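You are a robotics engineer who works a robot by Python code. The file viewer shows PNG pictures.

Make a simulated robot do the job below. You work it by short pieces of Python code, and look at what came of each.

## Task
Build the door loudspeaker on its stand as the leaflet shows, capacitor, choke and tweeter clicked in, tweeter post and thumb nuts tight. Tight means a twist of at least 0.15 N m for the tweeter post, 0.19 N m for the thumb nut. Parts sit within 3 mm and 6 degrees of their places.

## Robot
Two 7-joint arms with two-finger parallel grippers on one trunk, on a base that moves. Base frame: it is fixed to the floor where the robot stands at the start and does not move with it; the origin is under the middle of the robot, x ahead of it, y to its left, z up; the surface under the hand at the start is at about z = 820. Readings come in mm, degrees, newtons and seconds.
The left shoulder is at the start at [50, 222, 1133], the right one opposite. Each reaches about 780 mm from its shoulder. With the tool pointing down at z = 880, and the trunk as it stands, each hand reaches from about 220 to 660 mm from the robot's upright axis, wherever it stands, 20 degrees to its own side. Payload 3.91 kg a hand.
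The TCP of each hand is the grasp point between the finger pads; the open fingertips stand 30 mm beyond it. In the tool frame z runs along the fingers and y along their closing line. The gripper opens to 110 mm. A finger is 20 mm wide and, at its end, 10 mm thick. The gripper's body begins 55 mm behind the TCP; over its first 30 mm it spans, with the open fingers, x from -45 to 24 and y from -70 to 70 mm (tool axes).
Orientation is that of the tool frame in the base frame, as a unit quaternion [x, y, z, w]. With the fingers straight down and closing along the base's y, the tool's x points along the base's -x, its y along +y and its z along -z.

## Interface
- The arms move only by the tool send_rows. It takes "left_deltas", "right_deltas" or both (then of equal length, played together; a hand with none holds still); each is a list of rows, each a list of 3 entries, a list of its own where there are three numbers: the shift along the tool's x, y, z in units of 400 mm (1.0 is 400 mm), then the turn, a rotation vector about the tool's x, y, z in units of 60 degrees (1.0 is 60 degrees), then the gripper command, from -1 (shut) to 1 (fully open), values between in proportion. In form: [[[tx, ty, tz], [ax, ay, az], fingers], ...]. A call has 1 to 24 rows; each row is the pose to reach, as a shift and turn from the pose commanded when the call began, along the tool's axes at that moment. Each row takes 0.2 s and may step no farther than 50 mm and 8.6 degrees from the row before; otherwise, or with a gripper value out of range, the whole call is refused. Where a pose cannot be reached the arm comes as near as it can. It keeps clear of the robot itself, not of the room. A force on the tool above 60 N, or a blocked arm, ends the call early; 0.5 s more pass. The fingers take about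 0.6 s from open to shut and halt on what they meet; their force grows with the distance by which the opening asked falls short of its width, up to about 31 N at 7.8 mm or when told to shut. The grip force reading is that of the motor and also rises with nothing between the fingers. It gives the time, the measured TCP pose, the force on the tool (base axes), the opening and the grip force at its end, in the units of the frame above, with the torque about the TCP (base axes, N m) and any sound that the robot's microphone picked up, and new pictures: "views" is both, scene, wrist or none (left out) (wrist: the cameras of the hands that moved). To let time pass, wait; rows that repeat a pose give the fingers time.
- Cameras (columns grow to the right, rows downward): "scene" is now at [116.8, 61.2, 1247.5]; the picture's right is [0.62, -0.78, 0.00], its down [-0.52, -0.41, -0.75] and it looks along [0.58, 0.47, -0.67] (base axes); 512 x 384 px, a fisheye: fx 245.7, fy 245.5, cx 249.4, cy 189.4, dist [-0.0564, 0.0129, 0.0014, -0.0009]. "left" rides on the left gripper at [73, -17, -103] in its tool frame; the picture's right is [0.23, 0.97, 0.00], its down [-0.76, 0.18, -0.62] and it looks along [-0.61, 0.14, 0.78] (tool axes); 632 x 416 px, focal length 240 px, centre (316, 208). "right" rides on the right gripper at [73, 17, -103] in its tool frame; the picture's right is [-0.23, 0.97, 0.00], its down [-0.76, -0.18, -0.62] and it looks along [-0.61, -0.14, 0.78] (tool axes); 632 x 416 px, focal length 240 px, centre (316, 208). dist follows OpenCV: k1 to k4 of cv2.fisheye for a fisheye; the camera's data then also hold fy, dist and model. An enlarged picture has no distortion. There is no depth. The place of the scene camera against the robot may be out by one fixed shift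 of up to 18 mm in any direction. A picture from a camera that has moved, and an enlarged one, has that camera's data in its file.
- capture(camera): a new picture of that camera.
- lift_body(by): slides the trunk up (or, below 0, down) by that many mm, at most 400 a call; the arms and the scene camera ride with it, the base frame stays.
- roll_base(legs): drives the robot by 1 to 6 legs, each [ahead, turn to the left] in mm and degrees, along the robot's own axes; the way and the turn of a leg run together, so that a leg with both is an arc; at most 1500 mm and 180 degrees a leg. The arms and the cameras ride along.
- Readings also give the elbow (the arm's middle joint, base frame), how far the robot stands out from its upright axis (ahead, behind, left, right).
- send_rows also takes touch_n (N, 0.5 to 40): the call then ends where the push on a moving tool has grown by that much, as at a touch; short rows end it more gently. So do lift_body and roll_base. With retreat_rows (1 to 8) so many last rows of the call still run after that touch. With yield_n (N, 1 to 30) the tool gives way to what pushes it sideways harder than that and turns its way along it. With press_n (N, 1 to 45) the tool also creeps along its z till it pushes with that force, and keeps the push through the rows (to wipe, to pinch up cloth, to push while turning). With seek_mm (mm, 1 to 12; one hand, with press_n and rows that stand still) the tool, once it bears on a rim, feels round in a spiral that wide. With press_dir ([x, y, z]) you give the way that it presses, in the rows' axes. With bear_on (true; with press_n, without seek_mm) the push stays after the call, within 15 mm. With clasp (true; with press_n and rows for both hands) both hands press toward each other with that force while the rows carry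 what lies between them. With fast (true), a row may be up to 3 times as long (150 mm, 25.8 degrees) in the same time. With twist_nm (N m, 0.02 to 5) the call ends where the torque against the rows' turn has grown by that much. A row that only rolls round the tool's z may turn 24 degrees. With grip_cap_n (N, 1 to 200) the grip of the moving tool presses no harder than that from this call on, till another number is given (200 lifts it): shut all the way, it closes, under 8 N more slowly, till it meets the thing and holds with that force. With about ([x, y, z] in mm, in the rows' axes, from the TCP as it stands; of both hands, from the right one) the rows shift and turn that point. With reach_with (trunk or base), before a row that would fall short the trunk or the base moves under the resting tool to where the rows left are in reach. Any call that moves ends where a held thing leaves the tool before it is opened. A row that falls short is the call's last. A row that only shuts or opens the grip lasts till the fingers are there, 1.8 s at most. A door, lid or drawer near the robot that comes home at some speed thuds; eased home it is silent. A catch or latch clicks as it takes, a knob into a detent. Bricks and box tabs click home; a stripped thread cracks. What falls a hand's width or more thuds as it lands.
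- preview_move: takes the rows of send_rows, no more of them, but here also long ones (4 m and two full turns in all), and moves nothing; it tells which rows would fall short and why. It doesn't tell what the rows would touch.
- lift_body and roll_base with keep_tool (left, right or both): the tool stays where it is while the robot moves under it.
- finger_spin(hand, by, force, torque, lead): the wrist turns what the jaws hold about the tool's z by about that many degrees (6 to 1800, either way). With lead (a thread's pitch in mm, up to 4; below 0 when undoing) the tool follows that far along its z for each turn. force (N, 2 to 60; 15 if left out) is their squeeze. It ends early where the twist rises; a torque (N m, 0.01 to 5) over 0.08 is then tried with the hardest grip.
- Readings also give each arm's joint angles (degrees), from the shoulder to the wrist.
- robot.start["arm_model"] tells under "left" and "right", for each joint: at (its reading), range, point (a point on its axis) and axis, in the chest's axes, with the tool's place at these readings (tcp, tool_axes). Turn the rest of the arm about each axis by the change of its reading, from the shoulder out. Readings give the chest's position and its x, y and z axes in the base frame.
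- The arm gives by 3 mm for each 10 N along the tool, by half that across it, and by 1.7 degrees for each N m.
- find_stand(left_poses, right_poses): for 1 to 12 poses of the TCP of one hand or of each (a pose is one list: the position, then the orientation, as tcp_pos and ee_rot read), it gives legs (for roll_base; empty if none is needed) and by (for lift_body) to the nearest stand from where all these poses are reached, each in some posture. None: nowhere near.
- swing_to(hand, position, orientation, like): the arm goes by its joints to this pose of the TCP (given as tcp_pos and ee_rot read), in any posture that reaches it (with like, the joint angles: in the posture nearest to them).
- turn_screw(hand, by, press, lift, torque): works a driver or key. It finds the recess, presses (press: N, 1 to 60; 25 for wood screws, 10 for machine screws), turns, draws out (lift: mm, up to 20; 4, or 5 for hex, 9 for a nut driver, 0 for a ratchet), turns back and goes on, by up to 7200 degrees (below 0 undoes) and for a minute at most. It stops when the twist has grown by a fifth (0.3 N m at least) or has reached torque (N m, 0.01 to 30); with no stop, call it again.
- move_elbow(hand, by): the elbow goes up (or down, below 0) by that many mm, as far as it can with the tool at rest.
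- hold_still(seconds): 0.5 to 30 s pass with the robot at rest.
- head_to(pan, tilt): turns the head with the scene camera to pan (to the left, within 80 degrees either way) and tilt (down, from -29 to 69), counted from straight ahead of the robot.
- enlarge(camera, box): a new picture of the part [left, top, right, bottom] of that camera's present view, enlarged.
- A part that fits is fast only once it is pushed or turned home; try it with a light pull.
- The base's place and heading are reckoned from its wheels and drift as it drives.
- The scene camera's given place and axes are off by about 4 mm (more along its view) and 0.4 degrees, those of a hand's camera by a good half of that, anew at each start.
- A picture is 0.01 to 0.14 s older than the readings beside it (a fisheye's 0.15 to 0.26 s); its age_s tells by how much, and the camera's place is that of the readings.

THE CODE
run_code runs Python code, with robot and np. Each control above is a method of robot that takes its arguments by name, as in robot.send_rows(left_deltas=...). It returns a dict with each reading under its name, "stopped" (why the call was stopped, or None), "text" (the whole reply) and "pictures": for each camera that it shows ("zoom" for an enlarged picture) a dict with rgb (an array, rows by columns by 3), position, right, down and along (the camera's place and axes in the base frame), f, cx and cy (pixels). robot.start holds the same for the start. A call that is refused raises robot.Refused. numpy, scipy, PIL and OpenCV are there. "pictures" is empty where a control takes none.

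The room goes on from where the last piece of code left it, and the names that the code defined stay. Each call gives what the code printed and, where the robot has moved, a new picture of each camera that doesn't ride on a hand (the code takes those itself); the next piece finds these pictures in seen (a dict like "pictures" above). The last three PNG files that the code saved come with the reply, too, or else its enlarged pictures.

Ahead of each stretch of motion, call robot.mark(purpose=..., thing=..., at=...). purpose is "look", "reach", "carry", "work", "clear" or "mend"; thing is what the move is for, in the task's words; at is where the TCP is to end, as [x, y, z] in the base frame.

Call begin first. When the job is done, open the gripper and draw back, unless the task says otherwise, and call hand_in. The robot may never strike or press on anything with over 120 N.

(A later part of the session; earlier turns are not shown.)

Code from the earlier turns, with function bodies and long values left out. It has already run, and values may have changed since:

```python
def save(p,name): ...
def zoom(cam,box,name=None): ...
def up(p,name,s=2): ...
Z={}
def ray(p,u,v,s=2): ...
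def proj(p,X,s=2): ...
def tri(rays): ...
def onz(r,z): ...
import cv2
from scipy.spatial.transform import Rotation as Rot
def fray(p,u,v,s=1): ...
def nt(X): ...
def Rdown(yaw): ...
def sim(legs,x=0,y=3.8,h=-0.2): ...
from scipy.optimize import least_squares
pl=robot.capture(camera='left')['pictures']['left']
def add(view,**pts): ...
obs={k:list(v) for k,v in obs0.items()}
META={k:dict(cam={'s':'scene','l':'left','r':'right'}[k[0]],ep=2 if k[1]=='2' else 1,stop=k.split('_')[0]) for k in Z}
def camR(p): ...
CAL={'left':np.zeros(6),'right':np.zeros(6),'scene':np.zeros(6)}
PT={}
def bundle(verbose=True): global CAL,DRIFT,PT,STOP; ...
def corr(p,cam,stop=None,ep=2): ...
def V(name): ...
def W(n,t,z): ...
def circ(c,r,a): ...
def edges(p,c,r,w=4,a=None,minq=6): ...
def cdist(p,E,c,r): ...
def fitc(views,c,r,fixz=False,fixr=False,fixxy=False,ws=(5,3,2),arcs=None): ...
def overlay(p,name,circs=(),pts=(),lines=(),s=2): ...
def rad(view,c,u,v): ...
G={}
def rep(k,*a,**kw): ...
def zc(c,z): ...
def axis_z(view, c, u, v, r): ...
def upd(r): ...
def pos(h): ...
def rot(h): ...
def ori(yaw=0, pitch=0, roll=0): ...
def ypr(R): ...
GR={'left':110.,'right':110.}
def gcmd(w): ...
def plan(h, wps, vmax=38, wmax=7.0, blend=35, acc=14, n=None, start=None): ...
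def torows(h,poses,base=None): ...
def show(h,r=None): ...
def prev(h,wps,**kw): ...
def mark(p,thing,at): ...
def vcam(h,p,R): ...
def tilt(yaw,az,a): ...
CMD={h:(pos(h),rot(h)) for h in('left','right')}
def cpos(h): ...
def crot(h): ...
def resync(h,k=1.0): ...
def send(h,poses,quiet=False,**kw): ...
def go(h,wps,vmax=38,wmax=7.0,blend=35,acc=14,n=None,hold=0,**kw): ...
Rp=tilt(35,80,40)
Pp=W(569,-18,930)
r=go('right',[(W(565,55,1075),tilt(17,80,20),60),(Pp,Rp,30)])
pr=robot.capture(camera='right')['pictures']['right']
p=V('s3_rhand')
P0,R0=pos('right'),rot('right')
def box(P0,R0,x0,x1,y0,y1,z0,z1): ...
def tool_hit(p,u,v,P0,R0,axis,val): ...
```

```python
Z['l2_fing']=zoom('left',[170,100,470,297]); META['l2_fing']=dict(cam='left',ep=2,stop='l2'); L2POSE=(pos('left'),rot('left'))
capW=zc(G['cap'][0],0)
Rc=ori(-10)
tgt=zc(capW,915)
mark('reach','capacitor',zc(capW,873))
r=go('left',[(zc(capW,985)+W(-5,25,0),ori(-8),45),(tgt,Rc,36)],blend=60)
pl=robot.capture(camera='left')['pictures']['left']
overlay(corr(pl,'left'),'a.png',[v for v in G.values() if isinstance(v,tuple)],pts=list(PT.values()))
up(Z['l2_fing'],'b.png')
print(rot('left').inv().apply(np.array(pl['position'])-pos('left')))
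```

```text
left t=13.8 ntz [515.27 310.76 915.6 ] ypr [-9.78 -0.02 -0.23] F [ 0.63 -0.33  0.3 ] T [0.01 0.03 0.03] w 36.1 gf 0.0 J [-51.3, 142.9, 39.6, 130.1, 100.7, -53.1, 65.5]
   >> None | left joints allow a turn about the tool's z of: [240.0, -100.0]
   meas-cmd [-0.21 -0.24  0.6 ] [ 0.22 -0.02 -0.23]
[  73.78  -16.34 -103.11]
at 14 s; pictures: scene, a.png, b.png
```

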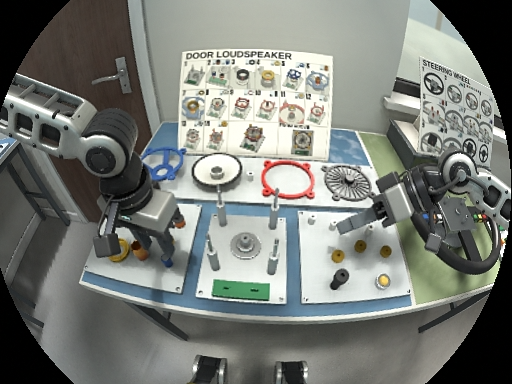

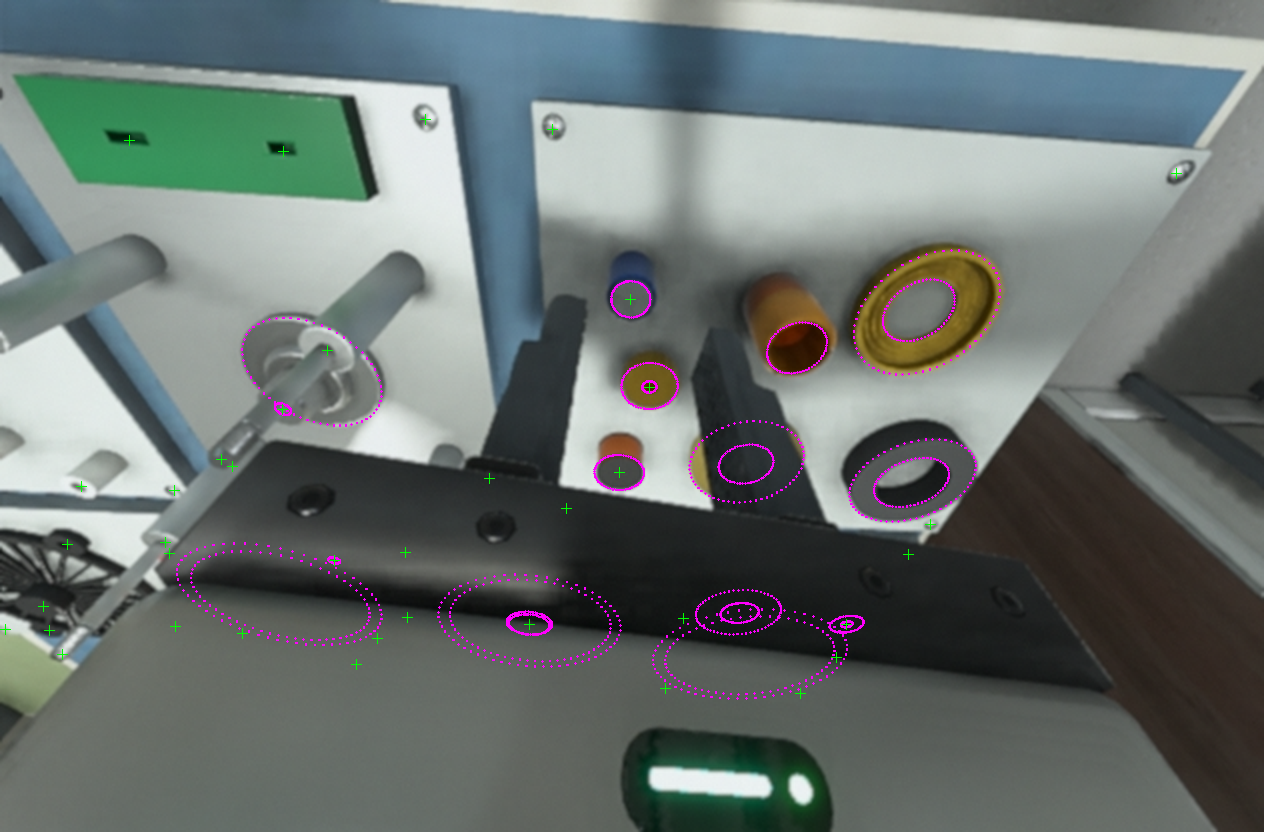

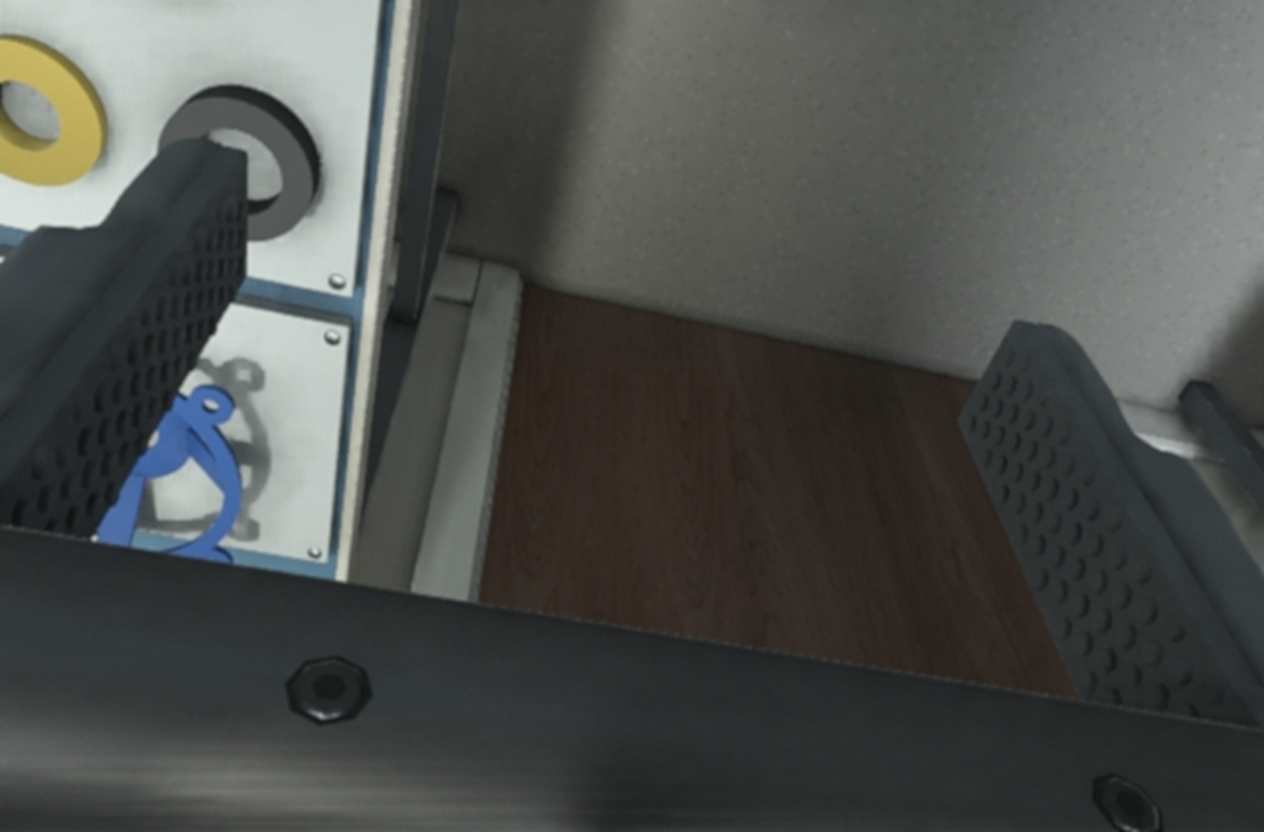

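```python
Z['l4_fing']=zoom('left',[250,110,400,209]); META['l4_fing']=dict(cam='left',ep=2,stop='l4')
Z['l4_full']=pl; META['l4_full']=dict(cam='left',ep=2,stop='l4')
NOM={'left':np.array([73.,-17,-103]),'right':np.array([73.,17,-103])}
# exact nominal camera axes in the tool frame, from the start pictures (tool was square to the base)
RM={'left':Rot.from_quat([0,1,0,0]).inv().as_matrix()@camR(Z['l_left']),'right':Rot.from_quat([0,1,0,0]).inv().as_matrix()@camR(Z['r_right'])}
print(RM['left'].T.round(4).tolist(),RM['right'].T.round(4).tolist())
def toolview(p,h):
    e=CAL[h]; M=RM[h]@Rot.from_rotvec(np.radians(e[3:])).as_matrix(); q=dict(p)
    q.update(position=NOM[h]+RM[h]@e[:3],right=M[:,0],down=M[:,1],along=M[:,2]); return q
I3=Rot.identity(); O=np.zeros(3)
overlay(toolview(Z['l4_fing'],'left'),'a.png',lines=box(O,I3,-10,10,18,28,0,30)+box(O,I3,-10,10,-28,-18,0,30))
overlay(toolview(Z['l2_fing'],'left'),'b.png',lines=box(O,I3,-10,10,55,65,0,30)+box(O,I3,-10,10,-65,-55,0,30))
Z['l4_pcb']=zoom('left',[0,20,300,217]); META['l4_pcb']=dict(cam='left',ep=2,stop='l4'); up(Z['l4_pcb'],'c.png')
```

```text
[[0.2262, 0.9741, -0.0002], [-0.762, 0.1768, -0.623], [-0.6068, 0.1411, 0.7822]] [[-0.2281, 0.9736, -0.0008], [-0.7611, -0.1788, -0.6235], [-0.6072, -0.1416, 0.7818]]
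at 14 s; pictures: a.png, b.png, c.png
```

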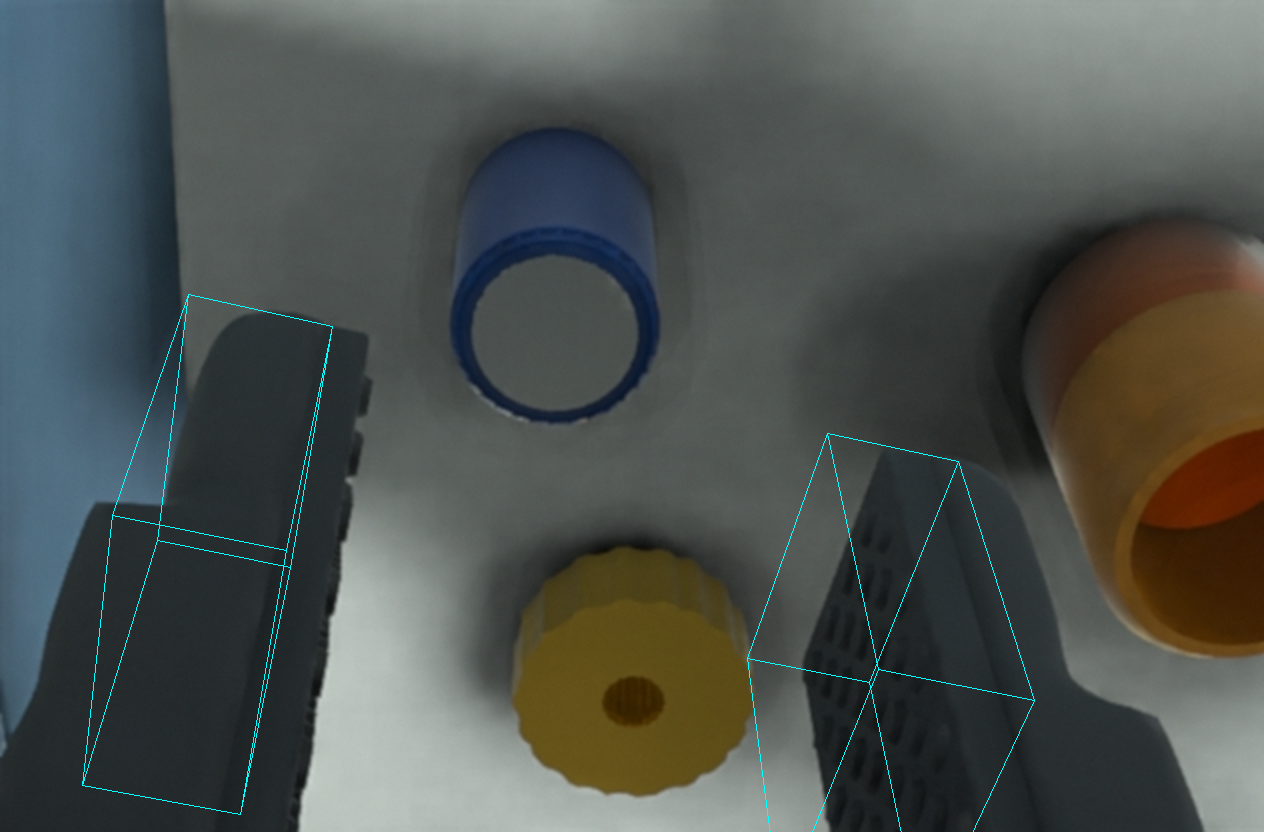

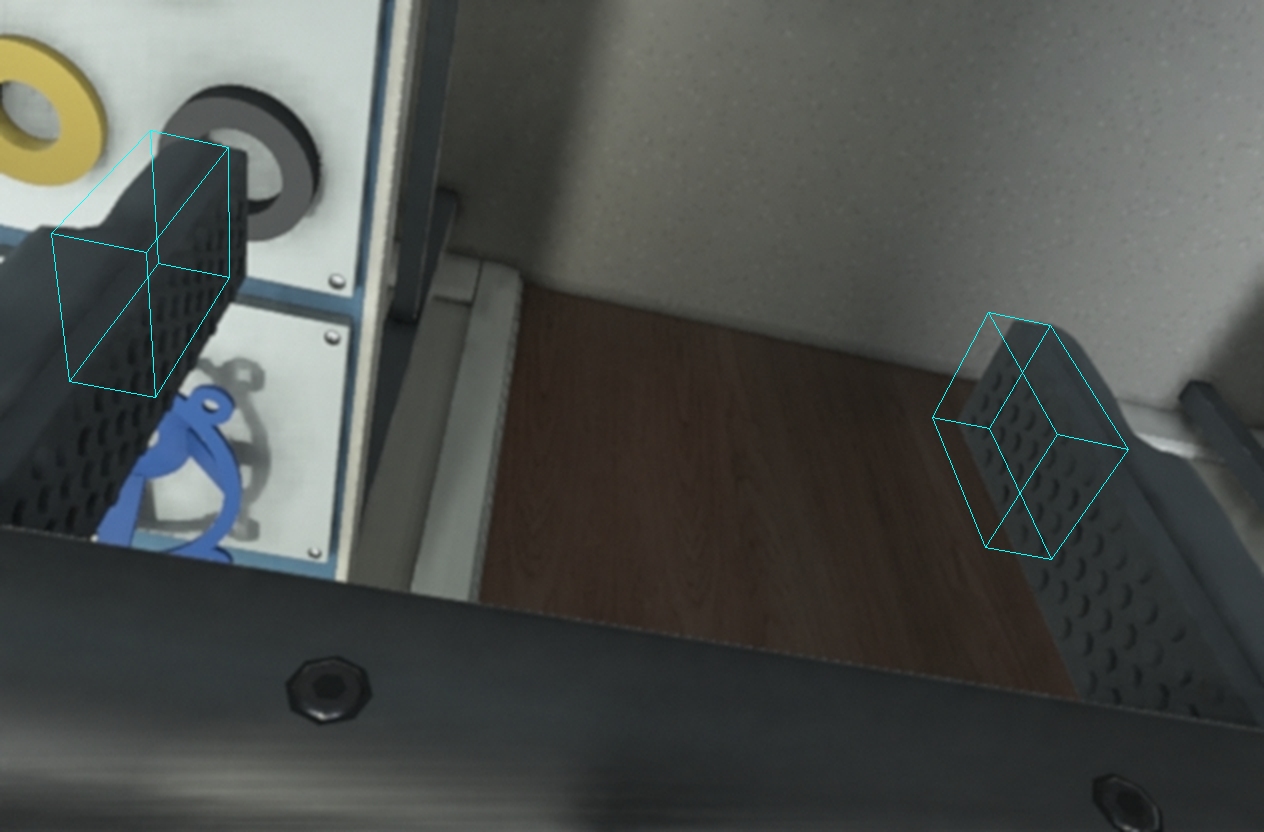

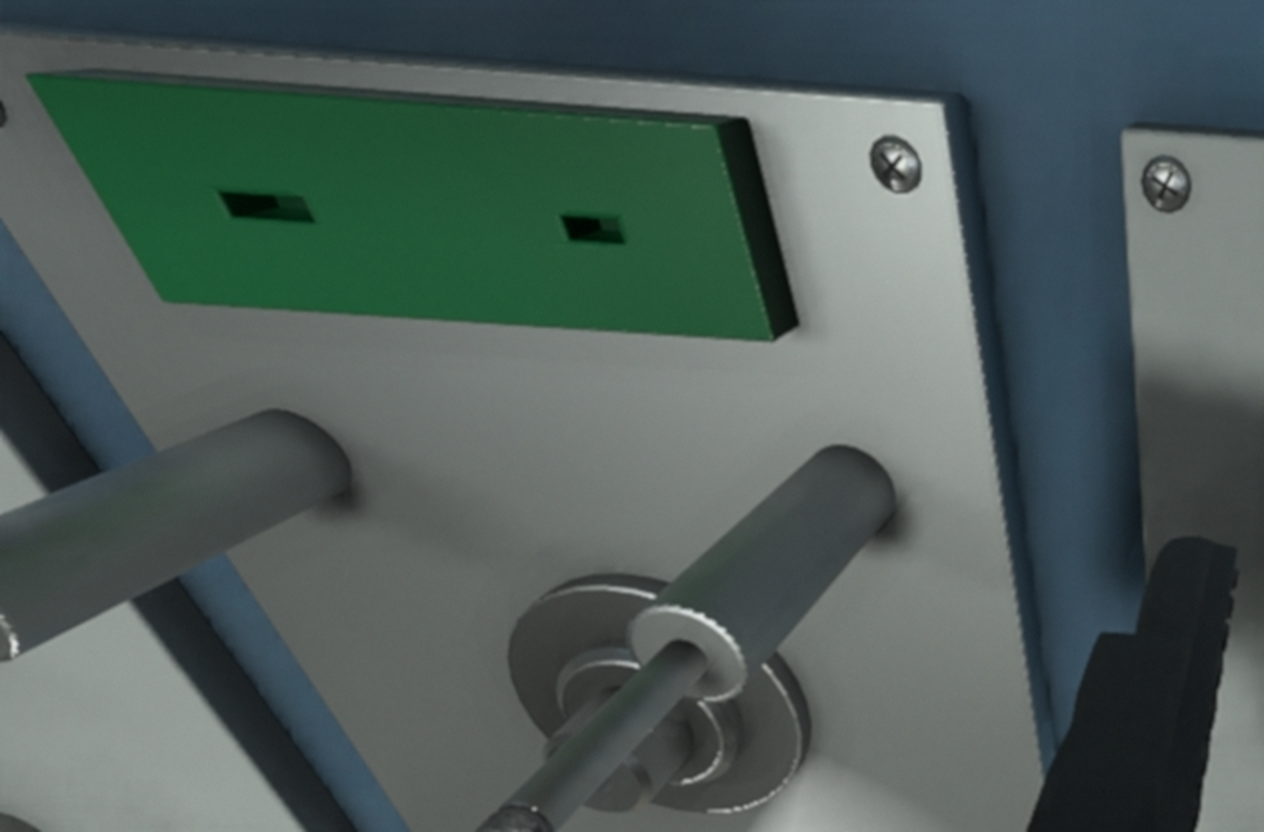

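```python
Z['r3_fing']=zoom('right',[240,115,390,214]); META['r3_fing']=dict(cam='right',ep=2,stop='r3'); META['r3_stand']=dict(cam='right',ep=2,stop='r3')
Z['r3_full']=pr; META['r3_full']=dict(cam='right',ep=2,stop='r3')
overlay(toolview(Z['r3_fing'],'right'),'a.png',lines=box(O,I3,-10,10,15,25,0,30)+box(O,I3,-10,10,-25,-15,0,30))
overlay(toolview(Z['r2_back'],'right'),'b.png',lines=box(O,I3,-10,10,55,65,0,30)+box(O,I3,-10,10,-65,-55,0,30))
overlay(toolview(Z['r_right'],'right'),'c.png',lines=box(O,I3,-10,10,55,65,0,30)+box(O,I3,-10,10,-65,-55,0,30))
FO={'left':[('l4_fing',368,334,1,-1,36),('l4_fing',886,450,1,1,36),('l4_fing',804,676,-1,1,36),('l2_fing',247,152,1,-1,110),('l2_fing',246,277,-1,-1,110),('l2_fing',1016,321,1,1,110),('l2_fing',960,422,-1,1,110)]}
def f(x):
    out=[]
    for v,u,w,sx,sy,wd in FO['left']:
        q=toolview(Z[v],'left'); q['position']=x[:3]
        out+=list((proj(q,[sx*x[4],sy*(wd/2+x[3]),30])-[u,w])/q['f']*150/2)
    return out
s=least_squares(f,[73,-17,-103,0,10]); print(s.x,np.array(f(s.x)), toolview(pl,'left')['position'])
```

```text
[  72.42  -19.83 -100.29    1.      9.81] [-0.09  0.19  0.05 -0.07  0.02 -0.57 -0.05  0.12 -0.02  0.45  0.15 -0.2  -0.06  0.03] [  72.61  -16.39 -100.72]
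at 14 s; pictures: a.png, b.png, c.png
```

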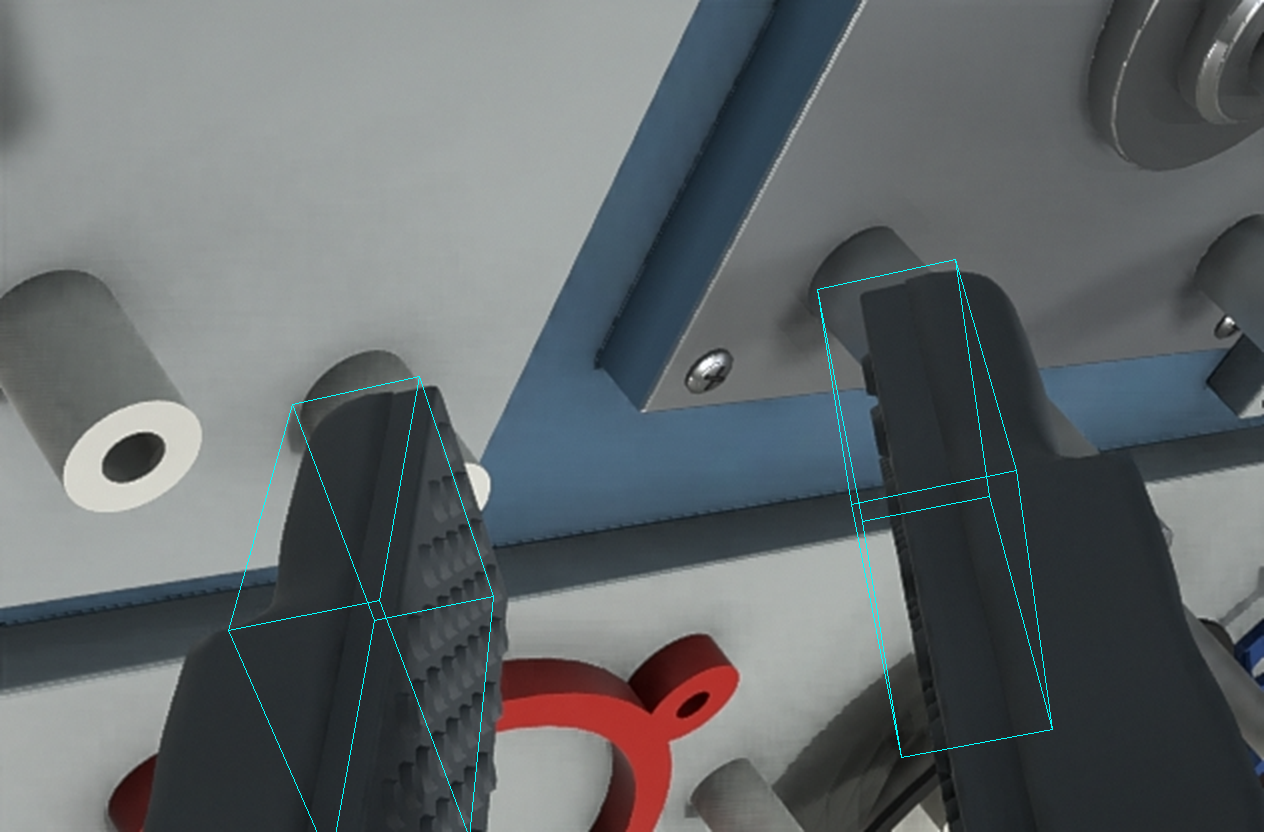

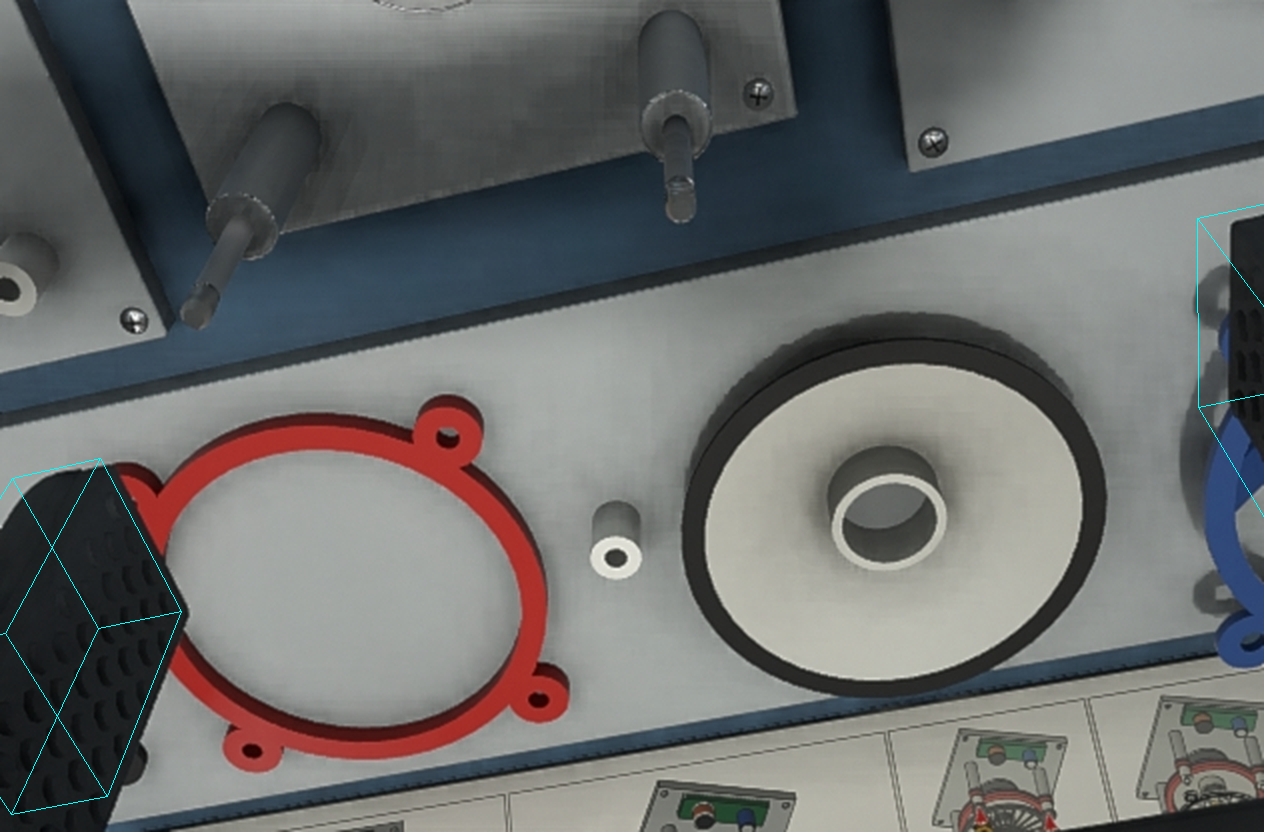

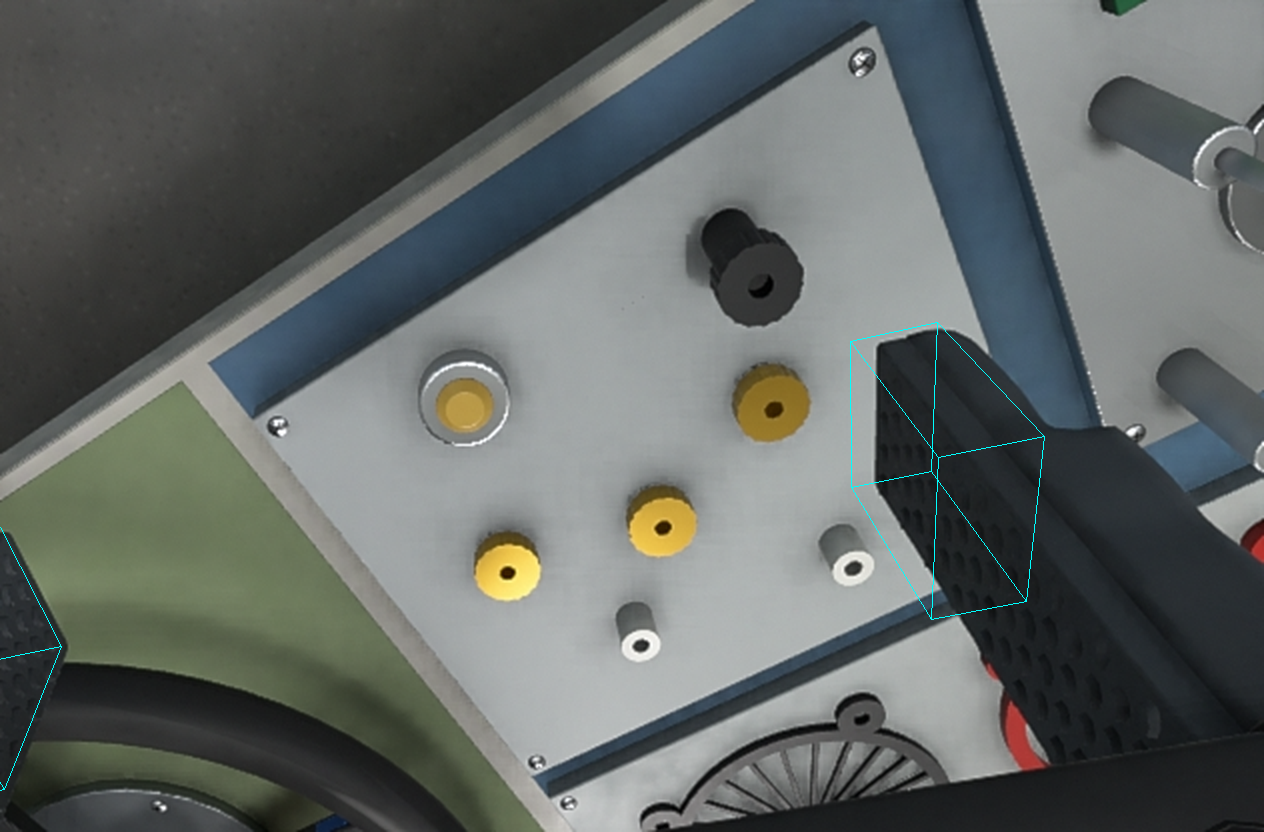

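```python
FO['right']=[('r3_fing',438,387,1,-1,30),('r3_fing',861,293,1,1,30),('r2_back',117,465,1,-1,110),('r2_back',188,613,-1,-1,110),('r2_back',1231,224,1,1,110),('r2_back',1232,408,-1,1,110),('r_right',877,346,1,1,110),('r_right',876,485,-1,1,110),('r_right',67,648,-1,-1,110)]
add('l4_fing',cap=(555,332),nut0=(633,701))
add('l4_pcb',slotC=(592,229),slotL=(266,207),scrFL=(895,165),lscr1=(1166,185),shFL=(688,651))
add('l4_full',lscr4=(1181,172),choke=(619,472),lscr3=(931,526),sp1=(82,487),rscr2=(175,490))
add('r3_stand',slotL=(617,85),slotC=(685,138),pole=(466,472),lscr1=(770,157),scrBR=(167,588),shFR=(598,363),shFL=(729,394),tipFR=(767,491),tipFL=(865,493),tipBR=(453,791),nut0=(629,436),choke=(546,535))
add('r3_fing',sp2=(133,457),scrBR=(709,371),rFL=(693,705))
add('r3_full',nut1=(553,163),nut2=(378,212),nut3=(54,121),sp3=(271,339),gFL=(419,445),gFR=(168,524),bscr3=(12,497))
obs['tipBL']=[o for o in obs['tipBL'] if o[0]!='l2_back']
def bundle(verbose=True):
    global CAL,PT,STOP,DRIFT
    names=[k for k,o in obs.items() if len({META[v]['stop'] for v,_,_ in o})>=2]
    stops=sorted({META[v]['stop'] for k in names for v,_,_ in obs[k]})
    X0=np.array([PT[k] if k in PT else tri([ray(Z[v],u,w) for v,u,w in obs[k]])[0] for k in names])
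    ns=len(stops); cams=['left','right','scene']
    rows=[(i,v,u,w) for i,k in enumerate(names) for v,u,w in obs[k]]
    ip=np.array([r_[0] for r_ in rows]); uv=np.array([[(r_[2]+.5)/2-.5,(r_[3]+.5)/2-.5] for r_ in rows])
    Rv=np.array([camR(Z[r_[1]]) for r_ in rows]); Pv=np.array([Z[r_[1]]['position'] for r_ in rows],float)
    fv=np.array([Z[r_[1]]['f'] for r_ in rows]); cv=np.array([[Z[r_[1]]['cx'],Z[r_[1]]['cy']] for r_ in rows])
    ic=np.array([cams.index(META[r_[1]]['cam']) for r_ in rows]); ist=np.array([stops.index(META[r_[1]]['stop']) for r_ in rows]); ep=np.array([META[r_[1]]['ep'] for r_ in rows])
    sg=np.array([[2.5,2.5,2.5,.25,.25,.25]]*2+[[10,10,10,.5,.5,.5]])
    ss=np.array([[3,3,1,.1,.1,.1] if s[0]=='s' else [.5,.5,.5,.08,.08,.08] for s in stops])
    groups=[[k for k in names if 'scr' in k],[k for k in names if k.startswith('tip')],[k for k in names if k.startswith('sh')],[k for k in names if k.startswith('nut')],[k for k in names if k[:2]=='sp' and len(k)==3],[k for k in names if k in('rFL','rFR','rBL','rBR')],[k for k in names if k in('gFL','gFR','gBL','gBR')],[k for k in names if k in('bFL','bFR','bBL','bBR')],[k for k in names if k.startswith('slot')]]
    gi=[[names.index(k) for k in g] for g in groups if len(g)>1]
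    def unpack(x): return x[:18].reshape(3,6),x[18:21],x[21:21+6*ns].reshape(ns,6),x[21+6*ns:-3].reshape(-1,3)
    def res(x,full=False):
        C,D,S_,X=unpack(x)
        Xo=X[ip].copy(); m=ep==1
        Xo[m]=Rot.from_euler('z',D[2],degrees=True).apply(Xo[m]-[480,346,0])+[480+D[0],346+D[1],0]
        Xc=np.einsum('nji,nj->ni',Rv,Xo-Pv); e=C[ic]+S_[ist]
        Xc=Rot.from_rotvec(-np.radians(e[:,3:])).apply(Xc-e[:,:3])
        d=cv+fv[:,None]*Xc[:,:2]/Xc[:,2:]-uv
        if full: return d
        fo=[]
        for i,h in enumerate(['left','right']):
            M=RM[h]@Rot.from_rotvec(np.radians(C[i,3:])).as_matrix(); o=NOM[h]+RM[h]@C[i,:3]
            for v,u,w,sx,sy,wd in FO[h]:
                q=Z[v]; xc=M.T@(np.array([sx*x[-1],sy*(wd/2+x[-2]),x[-3]])-o)
                fo+=list((xc[:2]/xc[2]-[((u+.5)/2-.5-q['cx'])/q['f'],((w+.5)/2-.5-q['cy'])/q['f']])*150/0.3)
        pl_=np.concatenate([(X[g,2]-X[g,2].mean())/0.2 for g in gi])
        return np.concatenate([d.ravel()/0.45,(C/sg).ravel(),D/[10,10,2],(S_/ss).ravel(),pl_,fo,[(x[-3]-30)/0.5]])
    x0=np.concatenate([np.array([CAL[c] for c in cams]).ravel(),np.zeros(3+6*ns),X0.ravel(),[30,1,10]])
    s=least_squares(res,x0,loss='soft_l1',f_scale=2.)
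    C,D,S_,X=unpack(s.x); d=res(s.x,True)
    CAL={c:C[i] for i,c in enumerate(cams)}; STOP=dict(zip(stops,S_)); DRIFT=D; PT.update(dict(zip(names,X)))
    sd=np.sqrt(np.diag(np.linalg.inv(s.jac.T@s.jac)))
    if verbose:
        print('rms px',np.sqrt((d**2).mean())); print(C); print(sd[:18].reshape(3,6)); print('drift',D,'finger',s.x[-3:]); print({k:np.round(v,2).tolist() for k,v in STOP.items()})
        for r_,e in zip(rows,d):
            if np.hypot(*e)>1.3: print('  big',names[r_[0]],r_[1],e)
    return names,sd[21+6*ns:-3].reshape(-1,3)
PTold=dict(PT)
names,sd=bundle()
for k,s_ in zip(names,sd):
    if 'scr' not in k or k[0]=='s': print(k,nt(PT[k]),nt(PT[k]-PTold[k]),s_)
```

```text
rms px 0.3216181282435732
[[-2.9  -1.66  2.53 -0.17 -0.01 -0.24]
 [-2.41  0.36 -2.52 -0.06 -0.07  0.11]
 [ 4.5   0.85 10.7   0.25  0.02 -0.02]]
[[0.21 0.37 0.63 0.08 0.07 0.06]
 [0.21 0.35 0.61 0.07 0.07 0.06]
 [2.16 2.16 1.03 0.08 0.09 0.08]]
drift [-2.75 -2.02  0.12] finger [30.02  0.88  9.66]
{'l': [0.11, -0.06, 0.2, 0.02, 0.06, 0.0], 'l2': [0.09, -0.11, -0.63, 0.01, -0.04, 0.05], 'l4': [0.26, 0.18, 0.54, -0.06, 0.02, -0.02], 'r': [-0.02, -0.02, 0.08, 0.03, 0.02, 0.02], 'r2': [-0.22, -0.24, 0.33, -0.07, 0.03, -0.05], 'r3': [0.31, 0.46, -0.36, 0.01, -0.06, 0.11], 's': [1.1, 0.87, -0.5, -0.0, 0.03, 0.03], 's2': [-0.69, -0.79, 0.61, 0.01, -0.03, -0.03]}
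  big shBL l_stand [-0.06  1.43]
  big cone r_stand [-0.14  1.34]
pole [569.66 168.15 861.26] [-0.53 -2.07  0.23] [0.43 0.39 0.61]
slotC [476.78 193.24 842.3 ] [-0.44 -2.34  0.72] [0.41 0.39 0.6 ]
slotL [476.74 145.28 842.34] [-0.34 -2.12  0.69] [0.42 0.4  0.6 ]
scrFL [466.89 237.35 831.83] [-0.21 -2.43  0.42] [0.41 0.39 0.61]
scrFR [466.73  99.32 831.68] [-0.19 -1.88  0.4 ] [0.44 0.43 0.61]
scrBL [636.67 237.13 831.79] [-0.86 -2.28  0.42] [0.48 0.39 0.61]
scrBR [636.57  99.11 831.79] [-0.75 -1.76  0.44] [0.48 0.45 0.61]
tipFL [519.62 218.25 939.69] [-0.52 -2.29  0.09] [0.39 0.37 0.59]
tipFR [519.53 118.16 939.65] [-0.58 -1.9   0.12] [0.41 0.4  0.58]
tipBL [619.55 218.06 939.37] [-0.86 -2.15 -0.08] [0.44 0.39 0.6 ]
tipBR [619.51 118.12 939.23] [-0.55 -1.86 -0.18] [0.45 0.41 0.6 ]
shFL [519.62 218.14 892.69] [-0.56 -2.26  0.07] [0.4  0.37 0.59]
shFR [519.45 118.25 892.9 ] [-0.49 -1.91  0.27] [0.42 0.41 0.59]
shBL [619.61 218.02 892.83] [-0.8  -2.21  0.19] [0.47 0.41 0.61]
shBR [619.49 118.09 892.91] [-0.75 -1.86  0.2 ] [0.49 0.42 0.61]
cap [514.97 308.29 856.31] [-0.49 -2.52  0.43] [0.42 0.37 0.63]
choke [609.7  308.09 849.41] [-0.95 -2.58  0.47] [0.45 0.38 0.63]
nut0 [560.38 319.01 845.19] [-0.48 -2.58  0.31] [0.43 0.37 0.61]
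post [491.27   3.47 879.4 ] [-0.23 -1.52  0.24] [0.49 0.48 0.62]
nut1 [549.17  -7.31 845.26] [-0.37 -1.51  0.27] [0.49 0.49 0.61]
nut2 [570.97 -59.56 845.28] [-0.41 -1.32  0.27] [0.53 0.54 0.61]
nut3 [ 556.9  -117.57  845.25] [-0.41 -1.03  0.32] [0.57 0.59 0.61]
tweeter [490.82 -96.5  846.68] [-0.16 -1.16  0.34] [0.56 0.58 0.64]
sp2 [621.43  -6.63 851.42] [-0.42 -1.41  0.38] [0.5 0.5 0.6]
sp3 [610.81 -88.87 851.28] [-0.5  -1.24  0.21] [0.57 0.57 0.61]
cone [759.61 252.85 850.  ] [-1.22 -2.23  0.31] [0.58 0.44 0.64]
bFR [713.73 351.44 866.9 ] [-1.21 -2.64  0.31] [0.64 0.55 0.7 ]
bFL [713.59 451.59 866.91] [-1.26 -2.99  0.31] [0.67 0.65 0.7 ]
bBL [813.95 451.51 866.88] [-1.62 -2.92  0.31] [0.83 0.74 0.71]
gFL [707.48 -29.25 836.57] [-0.74 -1.42  0.12] [0.7  0.56 0.7 ]
sp1 [635.5   37.5  851.19] [-0.52 -1.54  0.16] [0.53 0.47 0.62]
gFR [ 720.17 -128.69  836.66] [-0.82 -0.84  0.22] [0.86 0.65 0.72]
sp0 [753.07 172.5  851.26] [-1.11 -1.98  0.3 ] [0.57 0.45 0.62]
rBL [809.67 132.67 839.22] [-1.3  -1.78  0.39] [0.69 0.5  0.66]
rBR [809.49  32.74 839.28] [-1.24 -1.45  0.4 ] [0.73 0.56 0.66]
rFR [709.04  33.15 839.3 ] [-0.99 -1.49  0.41] [0.67 0.52 0.67]
gBL [806.42 -16.02 836.67] [-0.95 -1.31  0.19] [0.97 0.66 0.73]
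gBR [ 820.14 -116.2   836.59] [-0.93 -1.01  0.17] [1.04 0.71 0.73]
gHub [764.79 -73.09 846.75] [-1.07 -1.1   0.33] [1.6  0.65 1.2 ]
bBR [813.3  351.01 866.95] [-1.52 -2.56  0.32] [0.86 0.75 0.72]
rFL [709.78 133.01 839.25] [-0.93 -1.91  0.43] [0.52 0.44 0.63]
at 14 s; pictures: none, as the robot has not moved
```

```python
Z0T=831.2
def tool_of(p,h):
    R=camR(p)@RM[h].T; return np.array(p['position'])-R@NOM[h],Rot.from_matrix(R)
def boxat(h,X,half):
    p=robot.capture(camera=h)['pictures'][h]
    if h=='scene':
        q=corr(p,'scene','s2'); x=camR(q).T@(np.array(X)-q['position'])
        K=np.array([[p['f'],0,p['cx']],[0,p['fy'],p['cy']],[0,0,1.]])
        u,v=cv2.fisheye.distortPoints(np.array([[x[:2]/x[2]]]),K,np.array(p['dist'],float)).ravel(); hw=hh=half; Wd,Hd=512,384
    else:
        u,v=proj(corr(p,h),X,1); hw=half*632/416; hh=half; Wd,Hd=632,416
    u=min(max(u,hw),Wd-hw); v=min(max(v,hh),Hd-hh)
    return [float(u-hw),float(v-hh),float(u+hw),float(v+hh)]
def look(h,X,half=40):
    p=zoom(h,boxat(h,X,half)); q=corr(p,h,'s2' if h=='scene' else None)
    if h!='scene': q['tool']=tool_of(p,h)
    return q
LV=[V(n_) for n_ in ['s2_left','r2_left','l2_left','l_left','s_left','l4_full']]
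for k in ['magO','magI','wasO','wasI','spiO','spiI','coilI','cap','choke','nutO']:
    rep(k,LV,G[k][0]+W(-.6,-2.6,.4),G[k][1],ws=(3,2))
q=look('left',PT['cap'],35)
c,r_,e,n_=fitc([q],PT['cap'],7.0,fixz=True,ws=(12,5,3)); print(nt(c),r_,e,n_,'tool',nt(q['tool'][0]),ypr(q['tool'][1]))
d=c-q['tool'][0]; print('offset',nt(d))
# fingertips 11 mm over the tray: 14 mm of the can between the pads
gz=Z0T+11+30
tgt=cpos('left')+np.array([d[0],d[1],gz-q['tool'][0][2]])
mark('reach','capacitor',tgt)
r=go('left',[(tgt,Rc,30)],vmax=20,acc=10)
q=look('left',PT['cap'],45); c,r_,e,n_=fitc([q],PT['cap'],7.0,fixz=True,ws=(12,5,3)); print(nt(c),r_,e,n_,'tool',nt(q['tool'][0]),'in tool',q['tool'][1].inv().apply(c-q['tool'][0]))
overlay(q,'a.png',[(c,r_)])
```

```text
magO [610.14 456.06 847.09] D=59.88 err 0.17 376
magI [610.11 456.03 847.11] D=35.77 err 0.17 383
wasO [610.04 373.04 839.14] D=57.90 err 0.14 355
wasI [610.06 373.01 839.15] D=27.86 err 0.15 337
spiO [523.43 428.03 839.  ] D=55.02 err 0.11 356
spiI [523.5  428.05 833.32] D=27.85 err 0.15 322
coilI [523.79 367.6  869.13] D=20.69 err 0.13 386
cap [514.97 308.29 856.08] D=13.97 err 0.12 365
choke [609.9  308.06 849.32] D=24.35 err 0.20 419
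nutO [560.25 319.02 845.03] D=24.59 err 0.15 406
[514.74 308.01 856.31] 7.050426919548845 0.0062062252160703935 72 tool [514.69 311.51 915.77] [-9.85  0.02 -0.19]
offset [  0.05  -3.5  -59.46]
left t=15.1 ntz [516.17 307.9  871.  ] ypr [-9.9  -0.23  0.02] F [-0.56  0.51 -0.2 ] T [-0.03  0.03  0.  ] w 29.8 gf 0.0 J [-60.2, 145.1, 39.1, 127.9, 91.5, -50.3, 71.1]
   >> None | left joints allow a turn about the tool's z of: [240.0, -100.0]
   meas-cmd [ 0.65  0.39 -0.43] [ 0.1  -0.23  0.02]
[514.94 307.81 856.31] 7.605641102548132 0.0907017056434225 50 tool [514.47 307.53 872.8 ] in tool [-0.47  0.35 16.49]
at 15 s; pictures: scene, a.png
```

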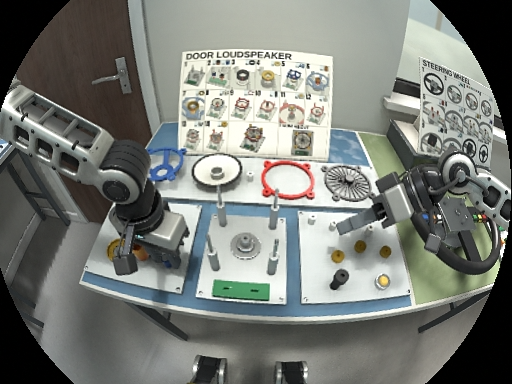

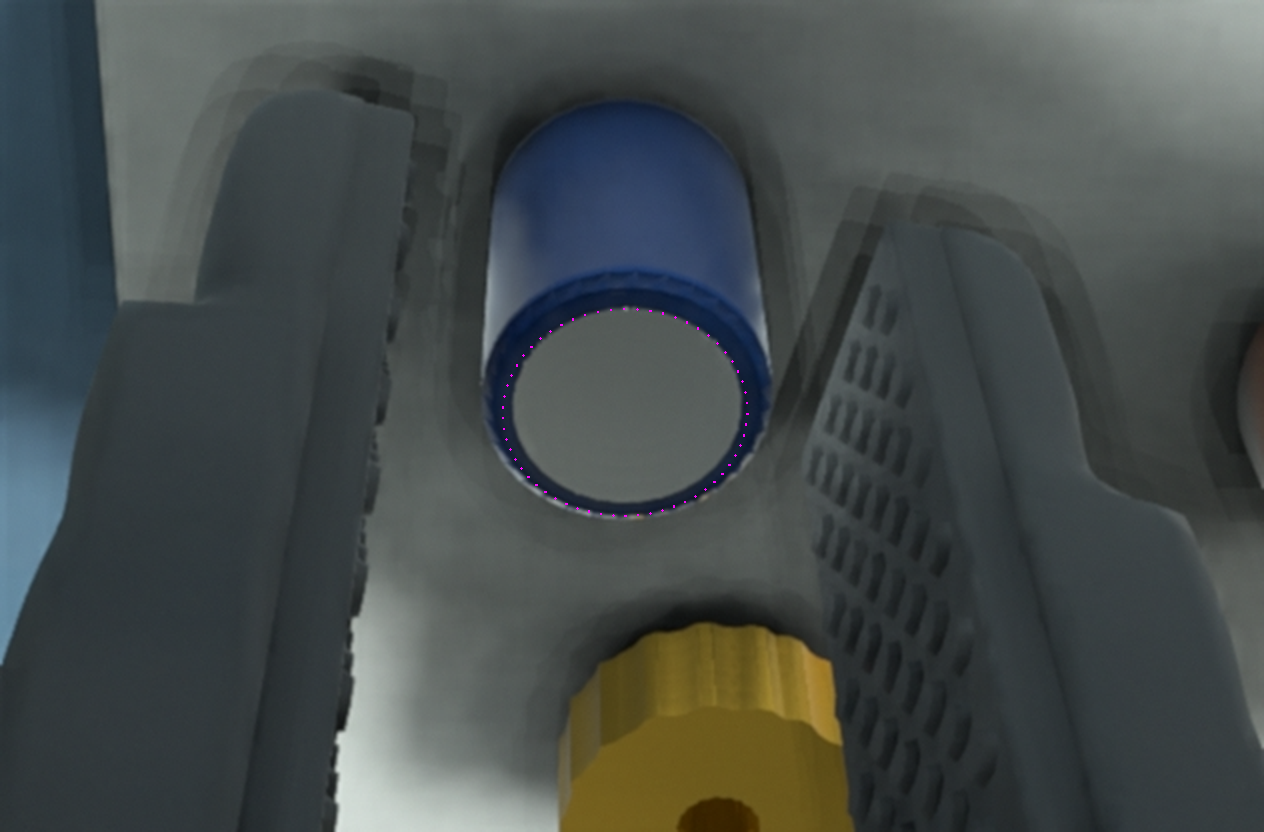

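```python
def grip(h,w=0,rows=1,**kw):
    return send(h,[(cpos(h),crot(h),w)]*rows,**kw)
r=grip('left',0)
q=look('left',PT['cap'],45); c,r_,e,n_=fitc([q],PT['cap'],7.0,fixz=True,fixr=True,ws=(12,5,3)); 
HELD=q['tool'][1].inv().apply(c-q['tool'][0]); print(nt(c),e,n_,'in tool',HELD)
off=cpos('left')-q['tool'][0]
p0=cpos('left'); hov=zc(PT['slotC'],900)+np.r_[(p0-c)[:2],0]
mark('carry','capacitor',hov)
r=go('left',[(p0+[0,0,30],),(W(478,285,908),),(hov+[0,0,6],),(hov,)],vmax=32,blend=14,acc=10)
q=look('left',PT['slotC']+[0,0,20],48); overlay(q,'a.png',pts=[PT['slotC']])
q2=look('left',zc(PT['cap'],831),30); up(q2,'b.png')
q3=look('right',PT['slotC']+[0,0,12],35); overlay(q3,'c.png',pts=[PT['slotC'],PT['slotL']])
```

```text
left t=15.7 ntz [516.17 307.9  871.  ] ypr [-9.9  -0.11  0.01] F [ 0.03  0.09 -0.3 ] T [ 0.01 -0.01  0.  ] w 16.3 gf 31.2 J [-60.2, 145.1, 39.1, 127.9, 91.5, -50.3, 71.1]
   >> None | left joints allow a turn about the tool's z of: [240.0, -100.0]
   meas-cmd [ 0.65  0.39 -0.43] [ 0.1  -0.11  0.01]
[514.38 307.8  856.31] 0.10140907836622848 72 in tool [ 0.11  0.28 16.51]
left t=17.1 ntz [477.59 253.39 908.5 ] ypr [-9.78 -0.11  0.01] F [-0.15  0.79  0.2 ] T [ 0.02 -0.01 -0.03] w 16.3 gf 31.3 J [-65.6, 147.1, 57.6, 134.0, 92.9, -63.0, 84.2]
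   >> None | left hand out of reach, approached as far as the arm can: row 5 (row 5: joint 1, 2 at its end (1 is at the shoulder); short by 21.0 mm and 0.0 degrees) / left joints allow a turn about the tool's z of: [250.0, -80.0]
   meas-cmd [-0.34 60.45  8.5 ] [ 0.22 -0.11  0.01]
at 17 s; pictures: scene, a.png, b.png, c.png
```

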